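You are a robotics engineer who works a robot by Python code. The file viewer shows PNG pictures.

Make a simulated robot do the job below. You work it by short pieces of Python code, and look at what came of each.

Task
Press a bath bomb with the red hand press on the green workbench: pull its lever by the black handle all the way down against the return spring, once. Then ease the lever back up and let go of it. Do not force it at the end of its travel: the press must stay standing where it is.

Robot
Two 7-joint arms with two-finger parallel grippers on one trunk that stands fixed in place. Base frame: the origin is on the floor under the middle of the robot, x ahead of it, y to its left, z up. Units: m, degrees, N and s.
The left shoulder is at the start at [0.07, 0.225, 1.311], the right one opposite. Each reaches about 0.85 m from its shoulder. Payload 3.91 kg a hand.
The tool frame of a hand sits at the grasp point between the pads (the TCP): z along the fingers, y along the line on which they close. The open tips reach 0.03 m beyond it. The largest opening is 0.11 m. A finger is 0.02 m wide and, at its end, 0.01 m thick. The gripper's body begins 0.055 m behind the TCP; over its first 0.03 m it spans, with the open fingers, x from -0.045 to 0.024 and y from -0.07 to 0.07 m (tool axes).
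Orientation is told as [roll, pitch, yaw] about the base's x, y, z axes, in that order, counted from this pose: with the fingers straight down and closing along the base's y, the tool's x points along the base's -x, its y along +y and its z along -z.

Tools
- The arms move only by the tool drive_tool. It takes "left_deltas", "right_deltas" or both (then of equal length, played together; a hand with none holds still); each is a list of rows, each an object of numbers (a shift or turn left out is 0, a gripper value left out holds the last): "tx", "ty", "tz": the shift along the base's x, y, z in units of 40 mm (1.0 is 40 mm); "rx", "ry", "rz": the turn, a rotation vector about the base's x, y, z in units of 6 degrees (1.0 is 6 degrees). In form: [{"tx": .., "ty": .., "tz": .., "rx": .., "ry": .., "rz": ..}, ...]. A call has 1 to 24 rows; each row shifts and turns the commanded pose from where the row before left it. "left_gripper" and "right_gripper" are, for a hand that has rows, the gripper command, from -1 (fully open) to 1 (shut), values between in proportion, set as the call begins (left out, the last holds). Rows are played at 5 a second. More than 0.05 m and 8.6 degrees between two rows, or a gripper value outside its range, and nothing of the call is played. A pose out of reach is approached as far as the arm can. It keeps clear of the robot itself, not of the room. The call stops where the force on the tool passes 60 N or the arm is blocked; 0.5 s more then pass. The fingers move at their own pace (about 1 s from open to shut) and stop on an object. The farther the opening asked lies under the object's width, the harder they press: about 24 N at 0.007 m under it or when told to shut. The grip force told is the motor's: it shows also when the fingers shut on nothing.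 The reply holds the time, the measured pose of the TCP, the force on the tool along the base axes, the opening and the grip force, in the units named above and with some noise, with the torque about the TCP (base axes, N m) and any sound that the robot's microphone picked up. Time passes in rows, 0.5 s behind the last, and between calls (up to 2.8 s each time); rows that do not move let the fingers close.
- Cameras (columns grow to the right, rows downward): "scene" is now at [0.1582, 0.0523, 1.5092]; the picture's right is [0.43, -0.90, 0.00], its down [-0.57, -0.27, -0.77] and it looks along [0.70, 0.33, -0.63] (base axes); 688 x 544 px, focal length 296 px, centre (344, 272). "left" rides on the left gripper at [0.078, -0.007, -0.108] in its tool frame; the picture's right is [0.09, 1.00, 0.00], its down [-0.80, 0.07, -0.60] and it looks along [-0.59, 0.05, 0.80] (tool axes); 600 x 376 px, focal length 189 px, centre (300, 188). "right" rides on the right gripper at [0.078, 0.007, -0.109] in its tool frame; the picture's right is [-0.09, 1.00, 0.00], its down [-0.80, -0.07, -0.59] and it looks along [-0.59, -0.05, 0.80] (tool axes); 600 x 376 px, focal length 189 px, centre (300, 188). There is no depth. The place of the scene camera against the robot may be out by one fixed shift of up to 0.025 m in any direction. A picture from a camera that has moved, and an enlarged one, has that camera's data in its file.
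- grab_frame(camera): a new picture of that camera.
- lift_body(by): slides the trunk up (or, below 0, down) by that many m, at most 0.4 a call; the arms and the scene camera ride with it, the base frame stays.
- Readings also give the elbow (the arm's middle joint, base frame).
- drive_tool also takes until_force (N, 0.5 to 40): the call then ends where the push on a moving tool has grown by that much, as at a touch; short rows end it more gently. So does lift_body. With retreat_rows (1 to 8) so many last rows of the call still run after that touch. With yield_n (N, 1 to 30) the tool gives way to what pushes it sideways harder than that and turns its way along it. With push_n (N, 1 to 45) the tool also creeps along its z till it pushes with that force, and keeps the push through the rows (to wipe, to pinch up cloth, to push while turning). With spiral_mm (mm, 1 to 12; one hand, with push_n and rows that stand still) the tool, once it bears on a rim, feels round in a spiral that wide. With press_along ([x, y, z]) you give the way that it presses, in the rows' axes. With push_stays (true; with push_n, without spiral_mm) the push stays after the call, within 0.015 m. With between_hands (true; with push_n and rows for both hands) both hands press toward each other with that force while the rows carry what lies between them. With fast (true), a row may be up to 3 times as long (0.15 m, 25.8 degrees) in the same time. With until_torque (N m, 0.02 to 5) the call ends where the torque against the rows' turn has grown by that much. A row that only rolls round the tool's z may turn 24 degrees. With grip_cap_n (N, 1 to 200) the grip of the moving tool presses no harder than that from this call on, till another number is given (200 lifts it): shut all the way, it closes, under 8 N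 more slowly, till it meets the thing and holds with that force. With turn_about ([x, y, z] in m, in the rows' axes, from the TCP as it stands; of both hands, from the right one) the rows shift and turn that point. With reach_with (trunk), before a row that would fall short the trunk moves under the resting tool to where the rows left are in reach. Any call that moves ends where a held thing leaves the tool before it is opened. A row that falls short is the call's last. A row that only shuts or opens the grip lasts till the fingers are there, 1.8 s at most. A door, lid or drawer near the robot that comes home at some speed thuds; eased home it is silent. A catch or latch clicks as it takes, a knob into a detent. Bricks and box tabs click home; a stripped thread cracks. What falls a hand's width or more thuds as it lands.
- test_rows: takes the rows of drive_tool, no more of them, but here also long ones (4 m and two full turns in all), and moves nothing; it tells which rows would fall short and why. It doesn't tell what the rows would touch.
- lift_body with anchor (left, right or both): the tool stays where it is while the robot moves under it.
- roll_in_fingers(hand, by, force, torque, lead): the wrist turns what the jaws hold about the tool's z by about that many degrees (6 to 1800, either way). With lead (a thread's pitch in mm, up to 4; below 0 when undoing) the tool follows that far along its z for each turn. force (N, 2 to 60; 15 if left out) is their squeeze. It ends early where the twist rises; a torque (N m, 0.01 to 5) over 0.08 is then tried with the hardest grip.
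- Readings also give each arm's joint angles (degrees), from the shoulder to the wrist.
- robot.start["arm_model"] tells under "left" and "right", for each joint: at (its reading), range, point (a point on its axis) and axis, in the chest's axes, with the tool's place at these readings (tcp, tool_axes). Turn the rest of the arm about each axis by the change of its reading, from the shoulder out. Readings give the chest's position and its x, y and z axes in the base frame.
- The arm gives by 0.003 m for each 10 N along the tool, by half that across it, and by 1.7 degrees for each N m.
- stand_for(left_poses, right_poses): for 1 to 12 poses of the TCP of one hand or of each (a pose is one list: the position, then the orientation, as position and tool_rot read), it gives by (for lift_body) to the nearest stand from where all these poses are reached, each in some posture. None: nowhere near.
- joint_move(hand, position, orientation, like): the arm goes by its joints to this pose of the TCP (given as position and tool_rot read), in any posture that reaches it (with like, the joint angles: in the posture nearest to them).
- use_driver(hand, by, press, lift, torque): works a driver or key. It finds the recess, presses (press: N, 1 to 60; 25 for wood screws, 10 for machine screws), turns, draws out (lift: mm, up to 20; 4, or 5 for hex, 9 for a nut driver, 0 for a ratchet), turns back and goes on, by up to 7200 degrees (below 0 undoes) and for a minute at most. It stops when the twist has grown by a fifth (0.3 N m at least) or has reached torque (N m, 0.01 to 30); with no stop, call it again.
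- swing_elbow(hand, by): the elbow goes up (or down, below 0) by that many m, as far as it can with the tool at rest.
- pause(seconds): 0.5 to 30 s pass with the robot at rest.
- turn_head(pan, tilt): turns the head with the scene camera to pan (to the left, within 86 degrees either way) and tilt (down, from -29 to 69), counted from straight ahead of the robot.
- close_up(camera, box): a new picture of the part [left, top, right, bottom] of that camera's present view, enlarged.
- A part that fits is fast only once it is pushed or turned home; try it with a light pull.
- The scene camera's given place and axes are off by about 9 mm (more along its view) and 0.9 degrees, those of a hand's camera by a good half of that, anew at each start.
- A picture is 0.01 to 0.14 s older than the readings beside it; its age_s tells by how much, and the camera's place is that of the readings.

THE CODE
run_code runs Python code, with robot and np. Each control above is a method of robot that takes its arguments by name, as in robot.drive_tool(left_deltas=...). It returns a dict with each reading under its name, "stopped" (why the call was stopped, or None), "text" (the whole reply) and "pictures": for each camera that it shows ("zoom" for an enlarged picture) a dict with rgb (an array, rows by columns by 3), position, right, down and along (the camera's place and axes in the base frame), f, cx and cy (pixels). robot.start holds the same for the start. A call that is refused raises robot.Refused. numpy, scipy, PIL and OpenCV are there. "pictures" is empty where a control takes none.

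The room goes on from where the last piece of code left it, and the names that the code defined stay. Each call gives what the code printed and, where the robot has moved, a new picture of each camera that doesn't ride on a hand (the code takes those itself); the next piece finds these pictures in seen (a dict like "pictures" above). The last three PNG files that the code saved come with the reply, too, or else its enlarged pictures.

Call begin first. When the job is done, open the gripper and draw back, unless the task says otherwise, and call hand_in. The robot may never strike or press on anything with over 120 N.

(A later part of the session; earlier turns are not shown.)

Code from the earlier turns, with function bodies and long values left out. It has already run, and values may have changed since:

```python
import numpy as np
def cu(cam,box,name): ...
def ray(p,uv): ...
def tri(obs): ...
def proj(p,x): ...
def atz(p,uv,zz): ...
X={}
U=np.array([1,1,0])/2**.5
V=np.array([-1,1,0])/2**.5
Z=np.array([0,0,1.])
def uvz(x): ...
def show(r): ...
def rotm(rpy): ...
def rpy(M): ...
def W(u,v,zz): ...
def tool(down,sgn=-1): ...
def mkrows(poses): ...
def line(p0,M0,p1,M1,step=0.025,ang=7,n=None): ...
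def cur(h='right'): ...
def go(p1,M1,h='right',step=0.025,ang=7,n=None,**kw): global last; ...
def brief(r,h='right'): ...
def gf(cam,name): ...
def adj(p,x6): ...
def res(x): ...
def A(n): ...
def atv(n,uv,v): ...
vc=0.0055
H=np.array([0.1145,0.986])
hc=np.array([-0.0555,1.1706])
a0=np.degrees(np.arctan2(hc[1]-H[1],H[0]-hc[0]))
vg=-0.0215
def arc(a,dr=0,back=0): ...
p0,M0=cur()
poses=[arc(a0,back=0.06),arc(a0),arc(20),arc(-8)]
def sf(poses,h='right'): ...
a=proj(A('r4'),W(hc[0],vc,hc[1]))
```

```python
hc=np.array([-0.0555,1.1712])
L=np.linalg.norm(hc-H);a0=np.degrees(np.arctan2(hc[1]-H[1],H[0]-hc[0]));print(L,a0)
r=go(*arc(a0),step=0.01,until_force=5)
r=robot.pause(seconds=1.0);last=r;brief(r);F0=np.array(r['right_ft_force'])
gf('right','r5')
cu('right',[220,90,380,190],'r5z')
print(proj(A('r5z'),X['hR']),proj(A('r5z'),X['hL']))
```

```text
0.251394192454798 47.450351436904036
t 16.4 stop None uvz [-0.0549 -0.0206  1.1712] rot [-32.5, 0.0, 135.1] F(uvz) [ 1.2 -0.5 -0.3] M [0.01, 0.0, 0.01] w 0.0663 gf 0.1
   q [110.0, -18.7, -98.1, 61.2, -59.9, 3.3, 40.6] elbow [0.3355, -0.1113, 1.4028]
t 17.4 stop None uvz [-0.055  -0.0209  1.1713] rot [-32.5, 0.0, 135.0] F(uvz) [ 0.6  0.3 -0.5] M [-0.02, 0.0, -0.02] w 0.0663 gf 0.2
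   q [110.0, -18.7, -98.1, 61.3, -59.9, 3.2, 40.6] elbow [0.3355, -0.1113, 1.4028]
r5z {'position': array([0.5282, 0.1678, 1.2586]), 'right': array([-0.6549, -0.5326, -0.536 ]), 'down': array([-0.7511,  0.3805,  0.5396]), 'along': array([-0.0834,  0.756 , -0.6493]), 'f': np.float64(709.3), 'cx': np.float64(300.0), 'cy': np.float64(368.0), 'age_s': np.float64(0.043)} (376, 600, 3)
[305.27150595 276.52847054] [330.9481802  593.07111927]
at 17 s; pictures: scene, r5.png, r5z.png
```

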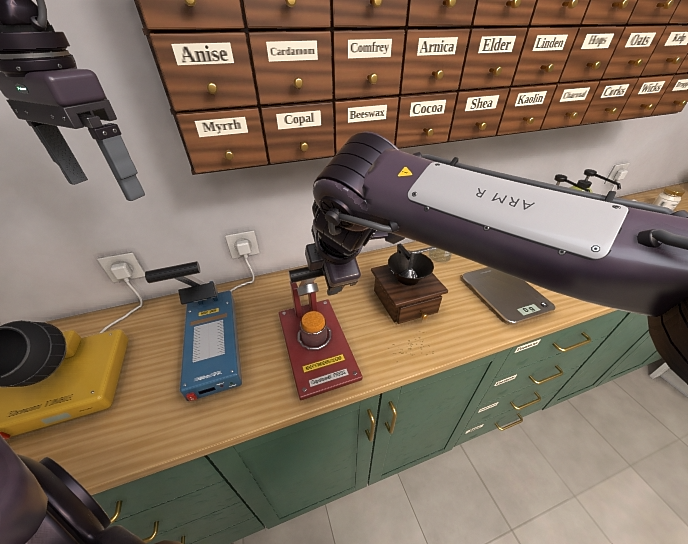

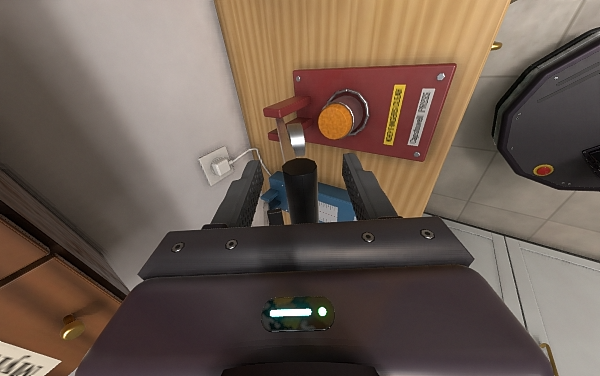

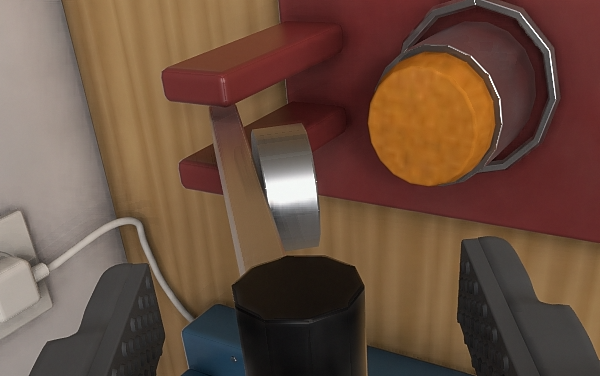

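```python
last=robot.drive_tool(right_deltas=[{}]*2,right_gripper=0.45);brief(last)
last=robot.drive_tool(right_deltas=[{}]*6,right_gripper=1);brief(last)
print(last['text'])
gf('right','r6')
```

```text
t 18.6 stop None uvz [-0.0551 -0.0211  1.1715] rot [-32.3, -0.1, 135.1] F(uvz) [0.  0.4 0.1] M [0.01, 0.02, 0.0] w 0.0302 gf 0.1
   q [110.0, -18.7, -98.1, 61.2, -60.0, 3.3, 40.6] elbow [0.3355, -0.1113, 1.4028]
t 20.4 stop None uvz [-0.0547 -0.0203  1.1716] rot [-32.3, 0.0, 135.1] F(uvz) [ 1.5 -0.2  1.2] M [-0.02, 0.0, -0.01] w 0.0238 gf 24.3
   q [110.1, -18.9, -98.1, 60.9, -60.1, 3.6, 40.5] elbow [0.3314, -0.1086, 1.4011]
clock: 20.4
left_position: [0.3502, 0.5043, 1.3812]
left_tool_rot: [-0.1, 0.2, 0.0]
left_ft_force: [0.2, 0.5, 0.3]
left_mean force: [-0.17, -0.14, -0.27]
left_moment: [0.0, -0.04, -0.02]
left_grip_width: 0.1101
left_gripper_force: 0.1
left_joint angles: [169.0, -0.3, 118.4, 92.1, 54.1, 77.8, 172.4]
left_elbow: [0.1374, 0.2424, 1.603]
right_position: [0.5187, 0.269, 1.1716]
right_tool_rot: [-32.3, 0.0, 135.1]
right_ft_force: [1.2, 0.9, 1.2]
right_mean force: [0.6, 0.6, 0.66]
right_moment: [-0.02, 0.0, -0.01]
right_grip_width: 0.0238
right_gripper_force: 24.3
right_joint angles: [110.1, -18.9, -98.1, 60.9, -60.1, 3.6, 40.5]
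right_elbow: [0.3314, -0.1086, 1.4011]
right joints allow a turn about the tool's z of: [150.0, -20.0]
trunk travel left (down, up): [-0.806, 0.134]
chest position: [0.0048, 0.0046, 1.3108]
chest axes: [[1.0, 0.0, -0.0036], [0.0, 1.0, -0.0026], [0.0036, 0.0026, 1.0]]
head pan, tilt: [25.6, 39.1]
at 20 s; pictures: scene, r6.png
```

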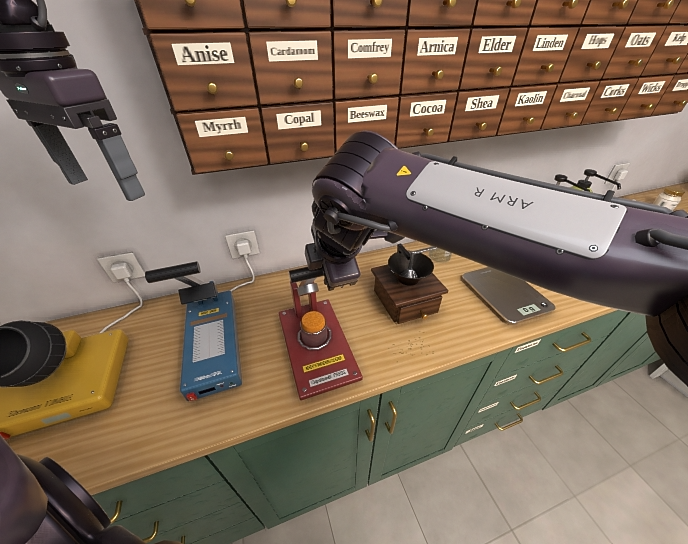

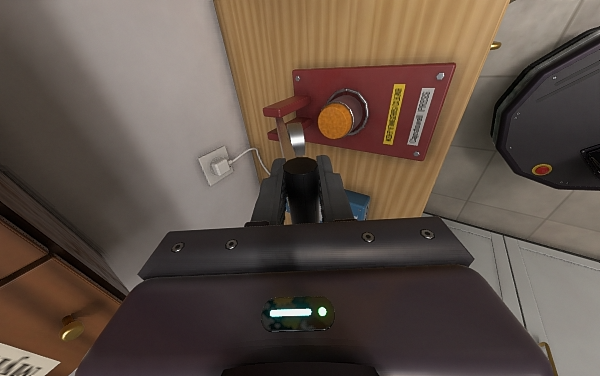

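```python
st={'a':a0,'dr':0.0,'dv':0.0};log=[]
def pose(a,dr,dv):
    p,M=arc(a,dr);return p+dv*V,M
def rep(r):
    p=uvz(r['right_position']);f=np.array(r.get('right_mean force',r['right_ft_force']))
    am=np.degrees(np.arctan2(p[2]-H[1],H[0]-p[0]));Lm=np.hypot(p[2]-H[1],H[0]-p[0]);ar=np.radians(am)
    er=-np.cos(ar)*U+np.sin(ar)*Z;et=np.sin(ar)*U+np.cos(ar)*Z
    m=np.array(r['right_moment'])
    d=dict(a=st['a'],am=am,L=Lm,Ft=f@et,Fr=f@er,Fv=f@V,Fu=f@U,Fz=f[2],p=p);log.append(d)
    print('t %.1f cmd %.1f meas %.2f L %.4f v %.4f | Ft %.1f Fr %.1f Fv %.1f | Fu %.1f Fz %.1f | M(uvz) %.2f %.2f %.2f | w %.4f rot %s stop %s'%(r['clock'],st['a'],am,Lm,p[1],d['Ft'],d['Fr'],d['Fv'],d['Fu'],d['Fz'],m@U,m@V,m[2],r['right_grip_width'],r['right_tool_rot'],r['stopped']))
    for l in r['text'].split('\n'):
        if 'sound' in l.lower() or 'hear' in l.lower() or 'short' in l.lower(): print('   ',l)
    return d
def step(a,dr=None,dv=None,per=1.0,still=3,**kw):
    global last
    dr=st['dr'] if dr is None else dr;dv=st['dv'] if dv is None else dv
    n=int(max(1,np.ceil(abs(a-st['a'])/per-1e-6)))
    poses=[pose(st['a']+(a-st['a'])*t,st['dr']+(dr-st['dr'])*t,st['dv']+(dv-st['dv'])*t) for t in np.linspace(0,1,n+1)]
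    last=robot.drive_tool(right_deltas=mkrows(poses)+[{}]*still,**kw)
    st.update(a=a,dr=dr,dv=dv)
    return rep(last)
for a in (45,42,38):
    d=step(a)
    if abs(d['Fr'])>5 or abs(d['Fv'])>4 or d['Ft']>12:break
gf('right','r7')
```

```text
t 21.7 cmd 45.0 meas 45.26 L 0.2520 v -0.0210 | Ft 1.2 Fr -0.3 Fv 1.2 | Fu 1.0 Fz 0.6 | M(uvz) -0.06 0.11 0.01 | w 0.0238 rot [-34.8, 0.0, 134.9] stop None
t 23.0 cmd 42.0 meas 42.14 L 0.2513 v -0.0197 | Ft 2.8 Fr -2.6 Fv 1.4 | Fu 3.8 Fz 0.3 | M(uvz) -0.09 -0.13 0.06 | w 0.0238 rot [-38.3, 0.1, 134.9] stop None
t 24.5 cmd 38.0 meas 37.87 L 0.2518 v -0.0206 | Ft 2.7 Fr -1.1 Fv 0.6 | Fu 2.5 Fz 1.4 | M(uvz) -0.01 -0.23 0.05 | w 0.0238 rot [-42.5, 0.0, 135.0] stop None
at 25 s; pictures: scene, r7.png
```

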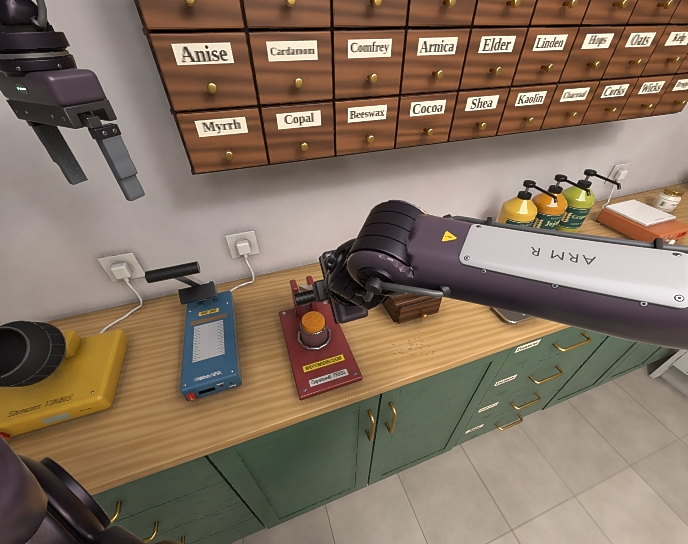

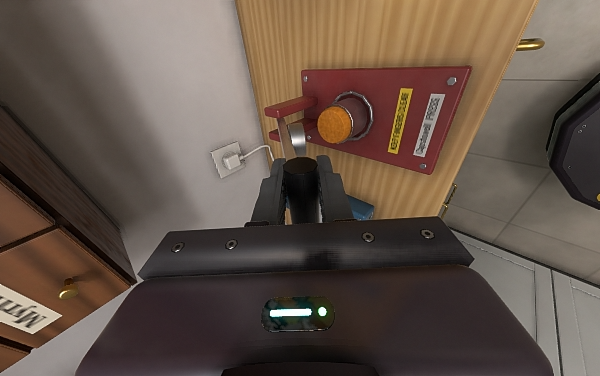

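```python
def fb(d,tgt=0.0):
    return st['dr']+float(np.clip((d['Fr']-tgt)*0.00022,-0.0012,0.0012)), st['dv']+float(np.clip(d['Fv']*0.0001,-0.0005,0.0005))
for a in (33,28,23,18,13,8):
    dr,dv=fb(d)
    d=step(a,dr,dv,per=1.25)
    if abs(d['Fr'])>6 or abs(d['Fv'])>5 or d['Ft']>14:break
print(st)
gf('right','r8')
cu('right',[240,70,400,170],'r8z')
```

```text
t 26.0 cmd 33.0 meas 33.13 L 0.2512 v -0.0205 | Ft 2.8 Fr 0.0 Fv -0.2 | Fu 1.5 Fz 2.4 | M(uvz) 0.02 -0.22 0.02 | w 0.0238 rot [-47.5, 0.2, 134.7] stop None
t 27.5 cmd 28.0 meas 28.43 L 0.2522 v -0.0203 | Ft 2.6 Fr -1.3 Fv -0.7 | Fu 2.4 Fz 1.7 | M(uvz) 0.06 -0.18 -0.03 | w 0.0238 rot [-52.5, 0.1, 134.8] stop None
t 29.0 cmd 23.0 meas 23.35 L 0.2526 v -0.0212 | Ft 3.4 Fr 0.7 Fv -1.7 | Fu 0.7 Fz 3.4 | M(uvz) 0.01 -0.11 0.00 | w 0.0238 rot [-57.2, 0.1, 134.8] stop None
t 30.5 cmd 18.0 meas 18.33 L 0.2518 v -0.0204 | Ft 3.9 Fr 1.6 Fv -1.3 | Fu -0.3 Fz 4.2 | M(uvz) 0.01 -0.31 0.01 | w 0.0238 rot [-62.3, 0.1, 134.8] stop None
t 32.0 cmd 13.0 meas 13.52 L 0.2520 v -0.0211 | Ft 4.0 Fr 1.5 Fv -0.5 | Fu -0.5 Fz 4.2 | M(uvz) 0.06 -0.20 0.09 | w 0.0238 rot [-67.2, 0.1, 134.8] stop None
t 33.5 cmd 8.0 meas 8.26 L 0.2507 v -0.0206 | Ft 4.2 Fr -0.3 Fv 0.2 | Fu 0.9 Fz 4.1 | M(uvz) 0.08 -0.23 0.04 | w 0.0238 rot [-72.4, 0.1, 135.1] stop None
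{'a': 8, 'dr': 0.00030374954873992933, 'dv': -0.0003889087296526011}
r8z {'position': array([0.4426, 0.0832, 1.0478]), 'right': array([-0.275 , -0.1525, -0.9493]), 'down': array([-0.952 ,  0.1817,  0.2466]), 'along': array([ 0.1348,  0.9715, -0.1951]), 'f': np.float64(709.3), 'cx': np.float64(225.0), 'cy': np.float64(443.0), 'age_s': np.float64(0.029)} (376, 600, 3)
at 34 s; pictures: scene, r8.png, r8z.png
```

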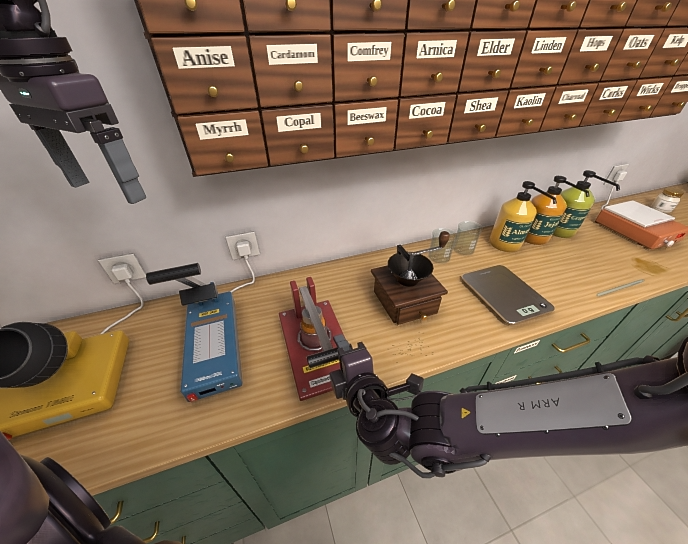

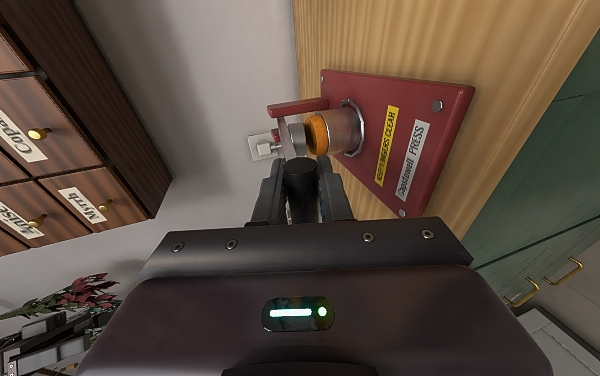

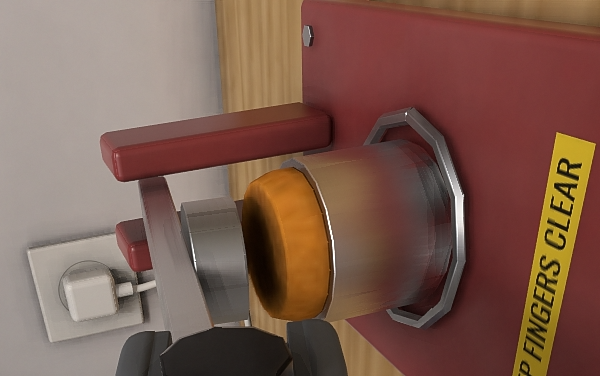

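```python
a=8
while a>-4:
    a=round(a-(0.75 if a>4 else 0.4),2)
    dr,dv=fb(d)
    dr=st['dr']+(dr-st['dr'])*0.5
    d=step(a,dr,dv,per=0.4)
    if abs(d['Fr'])>6 or abs(d['Fv'])>5 or d['Ft']>7.5:break
print(st)
gf('right','r9')
cu('right',[240,70,400,170],'r9z')
```

```text
t 34.6 cmd 7.2 meas 7.79 L 0.2524 v -0.0195 | Ft 4.4 Fr -0.8 Fv 0.4 | Fu 1.4 Fz 4.2 | M(uvz) -0.05 -0.15 -0.04 | w 0.0238 rot [-72.9, 0.1, 134.9] stop None
t 35.7 cmd 6.5 meas 6.71 L 0.2524 v -0.0201 | Ft 3.9 Fr -0.9 Fv 0.2 | Fu 1.3 Fz 3.8 | M(uvz) -0.01 0.06 -0.08 | w 0.0238 rot [-73.4, 0.1, 135.1] stop None
t 36.8 cmd 5.8 meas 6.34 L 0.2525 v -0.0193 | Ft 4.1 Fr 0.3 Fv 0.7 | Fu 0.2 Fz 4.1 | M(uvz) -0.04 -0.02 -0.07 | w 0.0238 rot [-74.2, 0.1, 135.1] stop None
t 37.9 cmd 5.0 meas 5.41 L 0.2525 v -0.0215 | Ft 3.8 Fr 0.5 Fv 0.1 | Fu -0.2 Fz 3.9 | M(uvz) 0.01 -0.02 -0.03 | w 0.0238 rot [-75.1, 0.1, 135.0] stop None
t 39.0 cmd 4.2 meas 4.73 L 0.2525 v -0.0210 | Ft 4.2 Fr 0.3 Fv 0.7 | Fu 0.0 Fz 4.2 | M(uvz) -0.03 -0.06 0.01 | w 0.0238 rot [-75.9, 0.2, 135.2] stop None
t 40.1 cmd 3.5 meas 4.14 L 0.2522 v -0.0204 | Ft 4.0 Fr 0.2 Fv 0.2 | Fu 0.1 Fz 4.0 | M(uvz) -0.05 -0.12 -0.05 | w 0.0238 rot [-76.5, 0.2, 135.1] stop None
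t 41.0 cmd 3.1 meas 3.81 L 0.2527 v -0.0211 | Ft 4.4 Fr 0.0 Fv -0.0 | Fu 0.3 Fz 4.4 | M(uvz) 0.04 -0.05 -0.05 | w 0.0238 rot [-77.0, 0.2, 135.1] stop None
t 41.9 cmd 2.7 meas 3.23 L 0.2519 v -0.0203 | Ft 4.5 Fr 0.4 Fv 0.6 | Fu -0.1 Fz 4.5 | M(uvz) -0.04 -0.06 -0.01 | w 0.0238 rot [-77.4, 0.2, 135.1] stop None
t 42.8 cmd 2.3 meas 2.73 L 0.2518 v -0.0206 | Ft 4.3 Fr -1.3 Fv -0.3 | Fu 1.5 Fz 4.2 | M(uvz) 0.07 -0.04 -0.05 | w 0.0238 rot [-77.9, 0.2, 135.0] stop None
t 43.7 cmd 1.9 meas 2.25 L 0.2521 v -0.0206 | Ft 4.8 Fr -0.1 Fv -0.6 | Fu 0.2 Fz 4.8 | M(uvz) -0.04 -0.16 -0.06 | w 0.0238 rot [-78.3, 0.2, 135.2] stop None
t 44.6 cmd 1.5 meas 2.00 L 0.2527 v -0.0218 | Ft 7.3 Fr -0.1 Fv -0.2 | Fu 0.4 Fz 7.3 | M(uvz) -0.13 0.00 -0.02 | w 0.0238 rot [-78.5, 0.2, 135.1] stop None
    heard: thud
t 45.5 cmd 1.1 meas 1.93 L 0.2525 v -0.0218 | Ft 10.2 Fr 0.7 Fv -0.9 | Fu -0.3 Fz 10.3 | M(uvz) -0.11 0.03 0.02 | w 0.0238 rot [-79.0, 0.2, 135.1] stop None
{'a': 1.1, 'dr': 0.00011480043457918996, 'dv': -0.00018809040379562164}
r9z {'position': array([0.4401, 0.0803, 1.0092]), 'right': array([-0.1954, -0.0743, -0.9779]), 'down': array([-0.9699,  0.1625,  0.1814]), 'along': array([ 0.1454,  0.9839, -0.1039]), 'f': np.float64(709.3), 'cx': np.float64(225.0), 'cy': np.float64(443.0), 'age_s': np.float64(0.043)} (376, 600, 3)
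at 46 s; pictures: scene, r9.png, r9z.png
```

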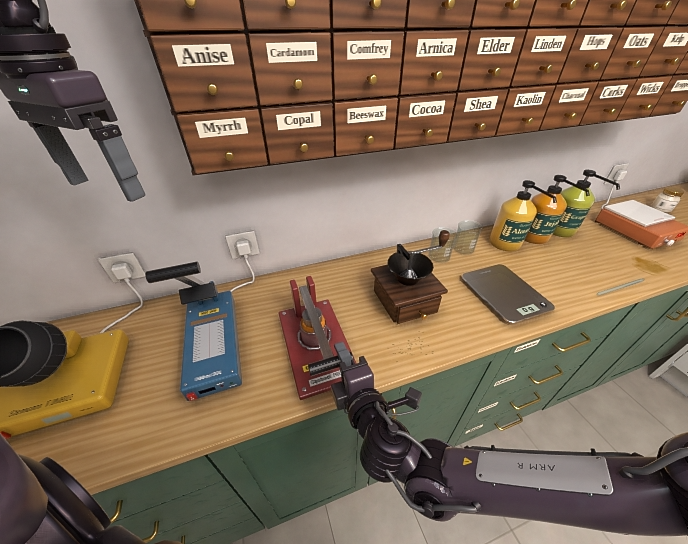

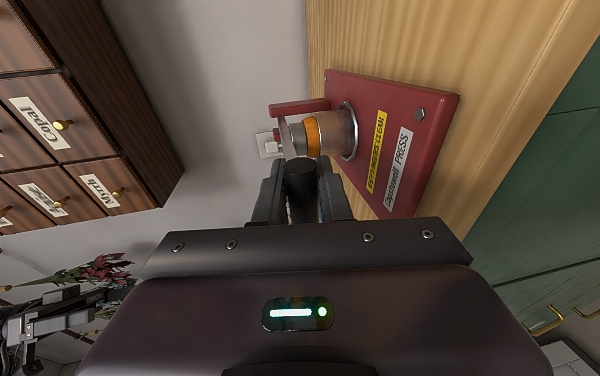

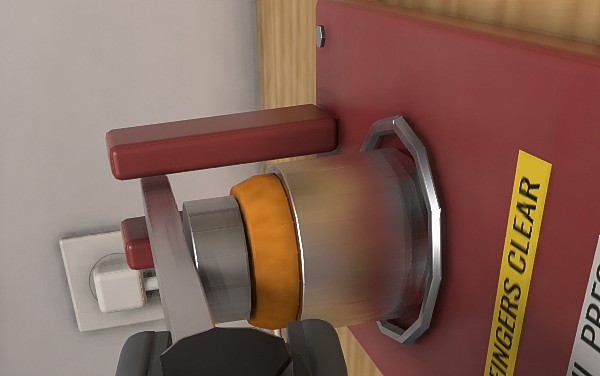

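```python
cu('right',[270,100,360,160],'e0')
for a in (0.7,0.3):
    d=step(a,per=0.2,still=5)
    if d['Ft']>15:break
cu('right',[270,100,360,160],'e1')
for n in ('e0','e1'):
    print(n,[np.round(proj(A(n),X[k]),1) for k in ('bomb','postR')])
```

```text
e0 {'position': array([0.4401, 0.0803, 1.0092]), 'right': array([-0.1954, -0.0743, -0.9779]), 'down': array([-0.9699,  0.1625,  0.1814]), 'along': array([ 0.1454,  0.9839, -0.1039]), 'f': np.float64(1185.3), 'cx': np.float64(206.0), 'cy': np.float64(551.5), 'age_s': np.float64(0.043)} (376, 600, 3)
t 47.0 cmd 0.7 meas 1.88 L 0.2525 v -0.0218 | Ft 12.6 Fr 0.7 Fv -1.1 | Fu -0.3 Fz 12.6 | M(uvz) -0.02 0.19 -0.04 | w 0.0238 rot [-79.6, 0.0, 135.1] stop None
t 48.5 cmd 0.3 meas 1.86 L 0.2526 v -0.0206 | Ft 16.2 Fr 1.7 Fv -1.1 | Fu -1.2 Fz 16.2 | M(uvz) -0.13 0.11 0.01 | w 0.0238 rot [-79.8, -0.1, 135.1] stop None
e1 {'position': array([0.4383, 0.0789, 1.0054]), 'right': array([-0.1869, -0.0609, -0.9805]), 'down': array([-0.9718,  0.1575,  0.1754]), 'along': array([ 0.1437,  0.9856, -0.0887]), 'f': np.float64(1185.3), 'cx': np.float64(206.0), 'cy': np.float64(551.5), 'age_s': np.float64(0.013)} (376, 600, 3)
Traceback (most recent call last):
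  File "code21", line 8, in <module>
    print(n,[np.round(proj(A(n),X[k]),1) for k in ('bomb','postR')])
                           ~^^^
  File "code11", line 3, in A
    c=cams[n[0]];return adj(P[n],xs[6*c:6*c+6])
      ~~~~^^^^^^
KeyError: 'e'
at 49 s; pictures: scene, e0.png, e1.png
```

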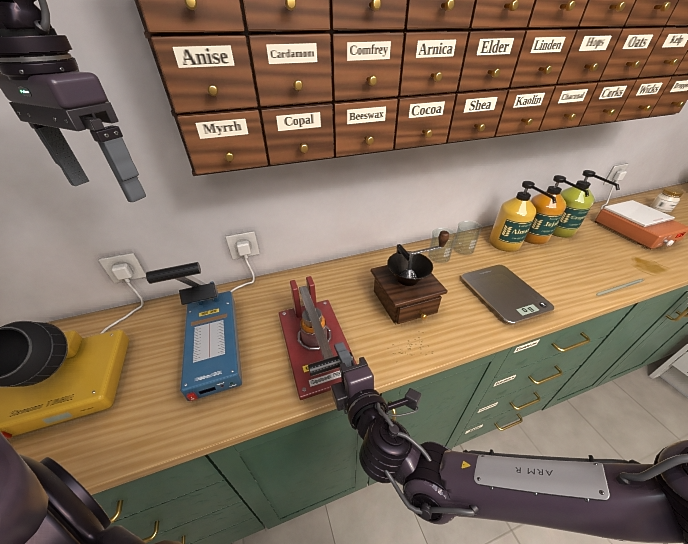

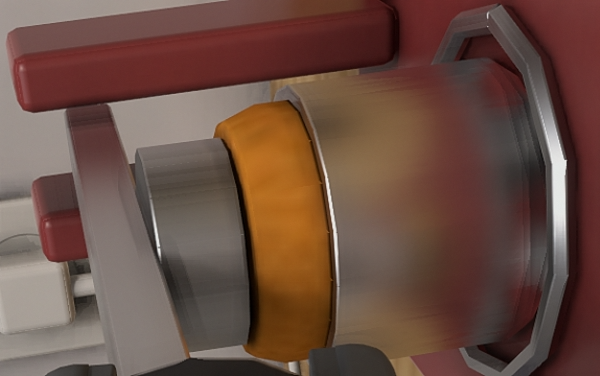

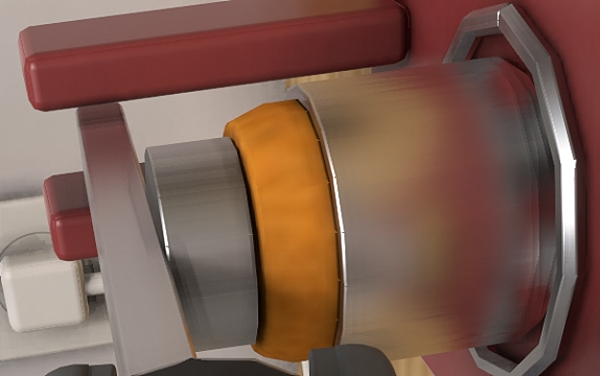

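```python
d=step(3,per=0.5)
for a in (8,13,18,23,28,33,38,42,45):
    dr,dv=fb(d)
    d=step(a,dr,dv,per=1.0)
    if abs(d['Fr'])>6 or abs(d['Fv'])>5 or d['Ft']<-2:break
print(st)
gf('right','r10')
```

```text
t 50.4 cmd 3.0 meas 3.61 L 0.2526 v -0.0212 | Ft 4.1 Fr 0.0 Fv -0.3 | Fu 0.2 Fz 4.1 | M(uvz) 0.03 0.00 -0.03 | w 0.0238 rot [-77.2, -0.2, 135.1] stop None
t 52.1 cmd 8.0 meas 8.26 L 0.2526 v -0.0215 | Ft 3.0 Fr -1.3 Fv -0.3 | Fu 1.7 Fz 2.8 | M(uvz) 0.10 0.23 -0.02 | w 0.0238 rot [-71.9, -0.1, 135.0] stop None
t 53.9 cmd 13.0 meas 13.32 L 0.2530 v -0.0209 | Ft 2.5 Fr 0.7 Fv 1.2 | Fu -0.1 Fz 2.6 | M(uvz) 0.12 0.21 -0.06 | w 0.0238 rot [-66.6, 0.0, 135.1] stop None
t 55.6 cmd 18.0 meas 17.99 L 0.2522 v -0.0205 | Ft 2.1 Fr 0.2 Fv 2.8 | Fu 0.5 Fz 2.1 | M(uvz) -0.06 0.26 0.01 | w 0.0238 rot [-61.7, 0.0, 135.0] stop None
t 57.3 cmd 23.0 meas 23.05 L 0.2536 v -0.0207 | Ft 2.0 Fr -0.3 Fv 1.8 | Fu 1.0 Fz 1.7 | M(uvz) 0.10 0.24 0.02 | w 0.0238 rot [-56.8, 0.0, 135.1] stop None
t 59.0 cmd 28.0 meas 28.23 L 0.2529 v -0.0204 | Ft 2.1 Fr -0.1 Fv 0.2 | Fu 1.1 Fz 1.8 | M(uvz) 0.04 0.09 0.02 | w 0.0238 rot [-51.5, 0.0, 134.9] stop None
t 60.7 cmd 33.0 meas 32.75 L 0.2525 v -0.0204 | Ft 1.4 Fr -0.5 Fv -2.1 | Fu 1.2 Fz 1.0 | M(uvz) -0.06 0.31 -0.01 | w 0.0238 rot [-46.5, 0.1, 134.9] stop None
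t 62.4 cmd 38.0 meas 38.08 L 0.2519 v -0.0210 | Ft 1.4 Fr -0.0 Fv -1.2 | Fu 0.9 Fz 1.1 | M(uvz) 0.12 0.12 -0.03 | w 0.0238 rot [-41.7, 0.1, 135.0] stop None
t 63.9 cmd 42.0 meas 42.11 L 0.2526 v -0.0203 | Ft 1.0 Fr 1.3 Fv 0.5 | Fu -0.3 Fz 1.6 | M(uvz) 0.00 0.10 0.05 | w 0.0238 rot [-37.7, 0.0, 135.0] stop None
t 65.2 cmd 45.0 meas 45.02 L 0.2515 v -0.0199 | Ft 1.3 Fr -0.9 Fv -1.8 | Fu 1.6 Fz 0.3 | M(uvz) 0.12 0.12 0.00 | w 0.0238 rot [-34.5, 0.0, 135.0] stop None
{'a': 45, 'dr': 0.00013028564975731664, 'dv': 5.8689862838483544e-05}
at 65 s; pictures: scene, r10.png
```

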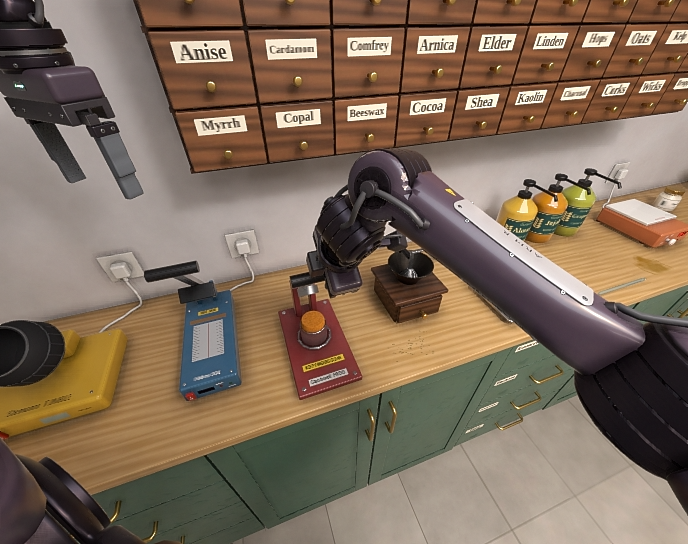

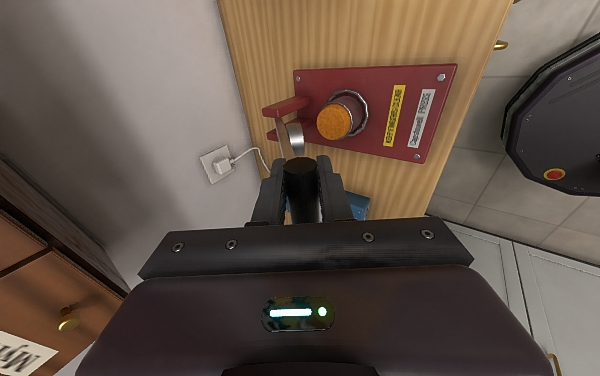

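```python
for a in (46.3,47.0,47.5):
    d=step(a,per=0.35)
    if d['Ft']<-0.5:break
last=robot.drive_tool(right_deltas=[{}]*3,right_gripper=0.45);rep(last)
last=robot.drive_tool(right_deltas=[{}]*4,right_gripper=-0.2);rep(last)
gf('right','r11')
cu('right',[220,90,380,190],'r11z')
print(proj(A('r11z'),X['hR']))
```

```text
t 66.7 cmd 46.3 meas 46.33 L 0.2524 v -0.0214 | Ft 1.7 Fr -1.1 Fv -1.3 | Fu 2.0 Fz 0.4 | M(uvz) 0.03 0.06 0.00 | w 0.0238 rot [-33.5, 0.0, 135.0] stop None
t 67.8 cmd 47.0 meas 47.22 L 0.2521 v -0.0214 | Ft 1.8 Fr -1.2 Fv 0.0 | Fu 2.2 Fz 0.3 | M(uvz) 0.19 0.01 0.00 | w 0.0238 rot [-32.7, -0.1, 135.0] stop None
t 69.1 cmd 47.5 meas 47.49 L 0.2522 v -0.0206 | Ft -0.3 Fr -2.0 Fv 0.9 | Fu 1.1 Fz -1.6 | M(uvz) -0.02 -0.19 -0.04 | w 0.0238 rot [-32.2, -0.1, 135.1] stop None
t 70.3 cmd 47.5 meas 47.80 L 0.2531 v -0.0209 | Ft -1.2 Fr -1.0 Fv 0.2 | Fu -0.2 Fz -1.6 | M(uvz) 0.01 0.01 0.02 | w 0.0309 rot [-32.2, 0.0, 135.1] stop None
t 71.9 cmd 47.5 meas 47.80 L 0.2531 v -0.0211 | Ft -0.0 Fr -0.2 Fv 0.2 | Fu 0.1 Fz -0.1 | M(uvz) 0.01 0.01 -0.03 | w 0.0657 rot [-32.1, 0.0, 135.0] stop None
r11z {'position': array([0.5291, 0.1688, 1.2602]), 'right': array([-0.6599, -0.5343, -0.5283]), 'down': array([-0.7463,  0.3849,  0.543 ]), 'along': array([-0.0869,  0.7526, -0.6527]), 'f': np.float64(709.3), 'cx': np.float64(300.0), 'cy': np.float64(368.0), 'age_s': np.float64(0.042)} (376, 600, 3)
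[311.72007733 274.0593965 ]
at 72 s; pictures: scene, r11.png, r11z.png
```

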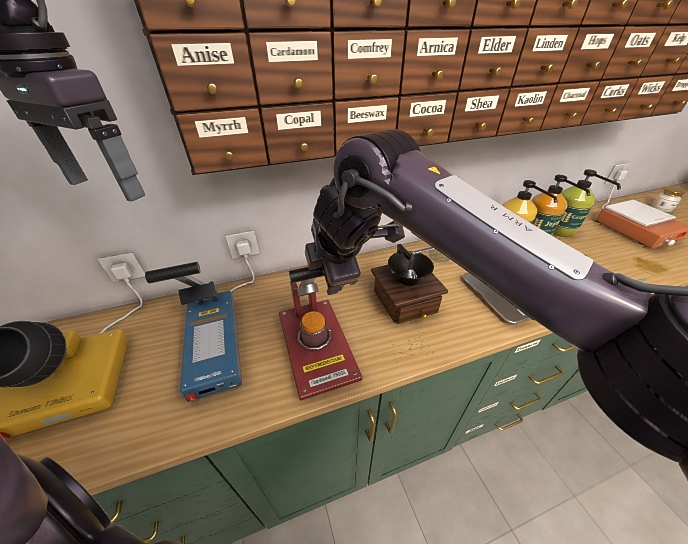

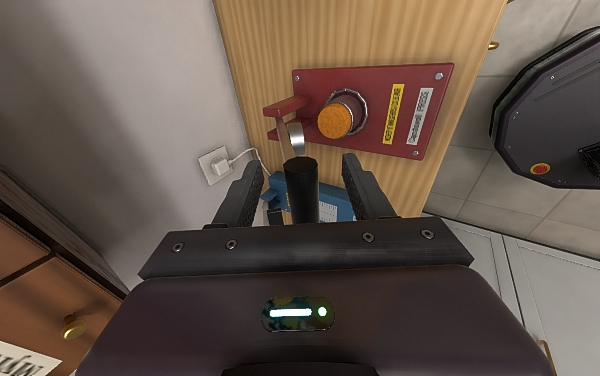

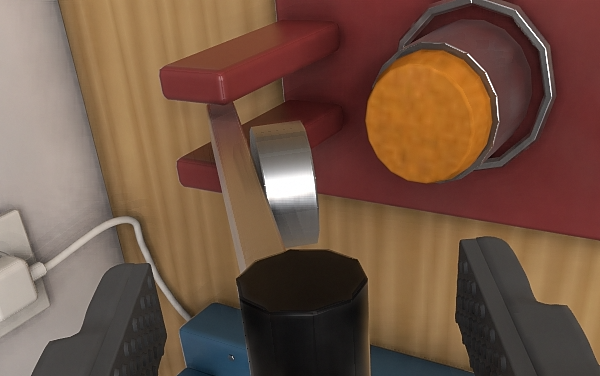

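```python
p0,M0=cur()
tgt=W(-0.27,-0.1,1.25)
print(robot.test_rows(right_deltas=mkrows([(p0,M0),arc(a0,back=0.08),(tgt,tool(42))]))['text'])
r=go(*arc(a0,back=0.08),step=0.012)
r=go(tgt,tool(42),step=0.02,right_gripper=-1)
cu('scene',[250,240,390,410],'s9')
for k in ('FL','FR','BL','BR','hR','hL'):print(k,np.round(proj(A('s9'),X[k]),1))
```

```text
every row is in reach
t 73.9 stop None uvz [-0.0985 -0.0203  1.2383] rot [-32.5, 0.1, 135.2] F(uvz) [-0.7  0.4  0.2] M [-0.03, 0.0, -0.02] w 0.0657 gf 0.0
   q [106.3, -12.6, -78.3, 68.7, -77.3, -8.2, 37.3] elbow [0.3477, -0.1395, 1.3968]
t 76.4 stop None uvz [-0.27   -0.1019  1.2494] rot [-48.2, -0.1, 134.8] F(uvz) [0.4 0.3 0.2] M [0.02, 0.01, 0.01] w 0.1101 gf 0.0
   q [105.7, 30.8, -76.8, 127.3, -69.9, -15.6, 53.4] elbow [0.325, -0.358, 1.3887]
s9 {'position': array([0.1588, 0.0514, 1.5103]), 'right': array([ 4.314e-01, -9.022e-01, -3.000e-04]), 'down': array([-0.5714, -0.2729, -0.774 ]), 'along': array([ 0.6982,  0.3341, -0.6332]), 'f': np.float64(947.1), 'cx': np.float64(420.8), 'cy': np.float64(102.4), 'age_s': np.float64(0.033)} (544, 688, 3)
FL [291.5 478.9]
FR [454.1 427.3]
BL [228.9 234.9]
BR [359.3 202. ]
hR [399.7  85.4]
hL [247.2 118.2]
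at 76 s; pictures: scene, s9.png
```

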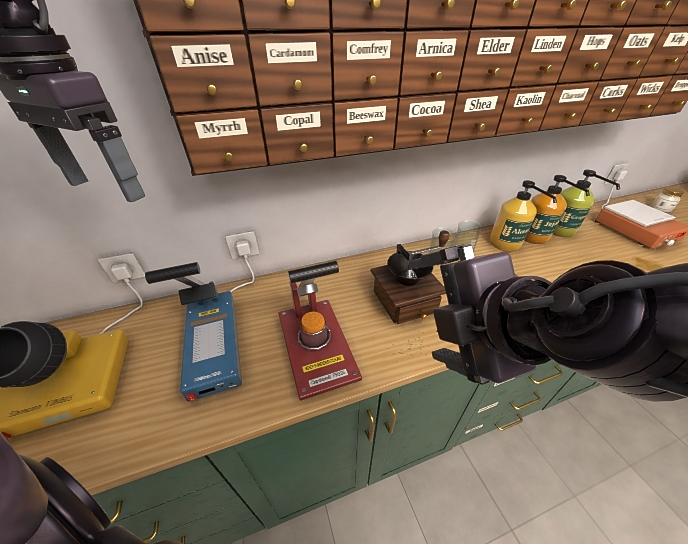

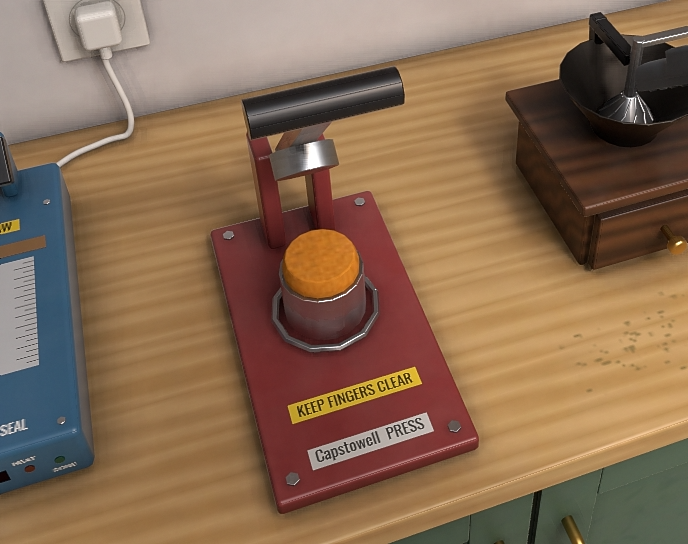

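Request:
hand_in()

```text
Handed in.
```

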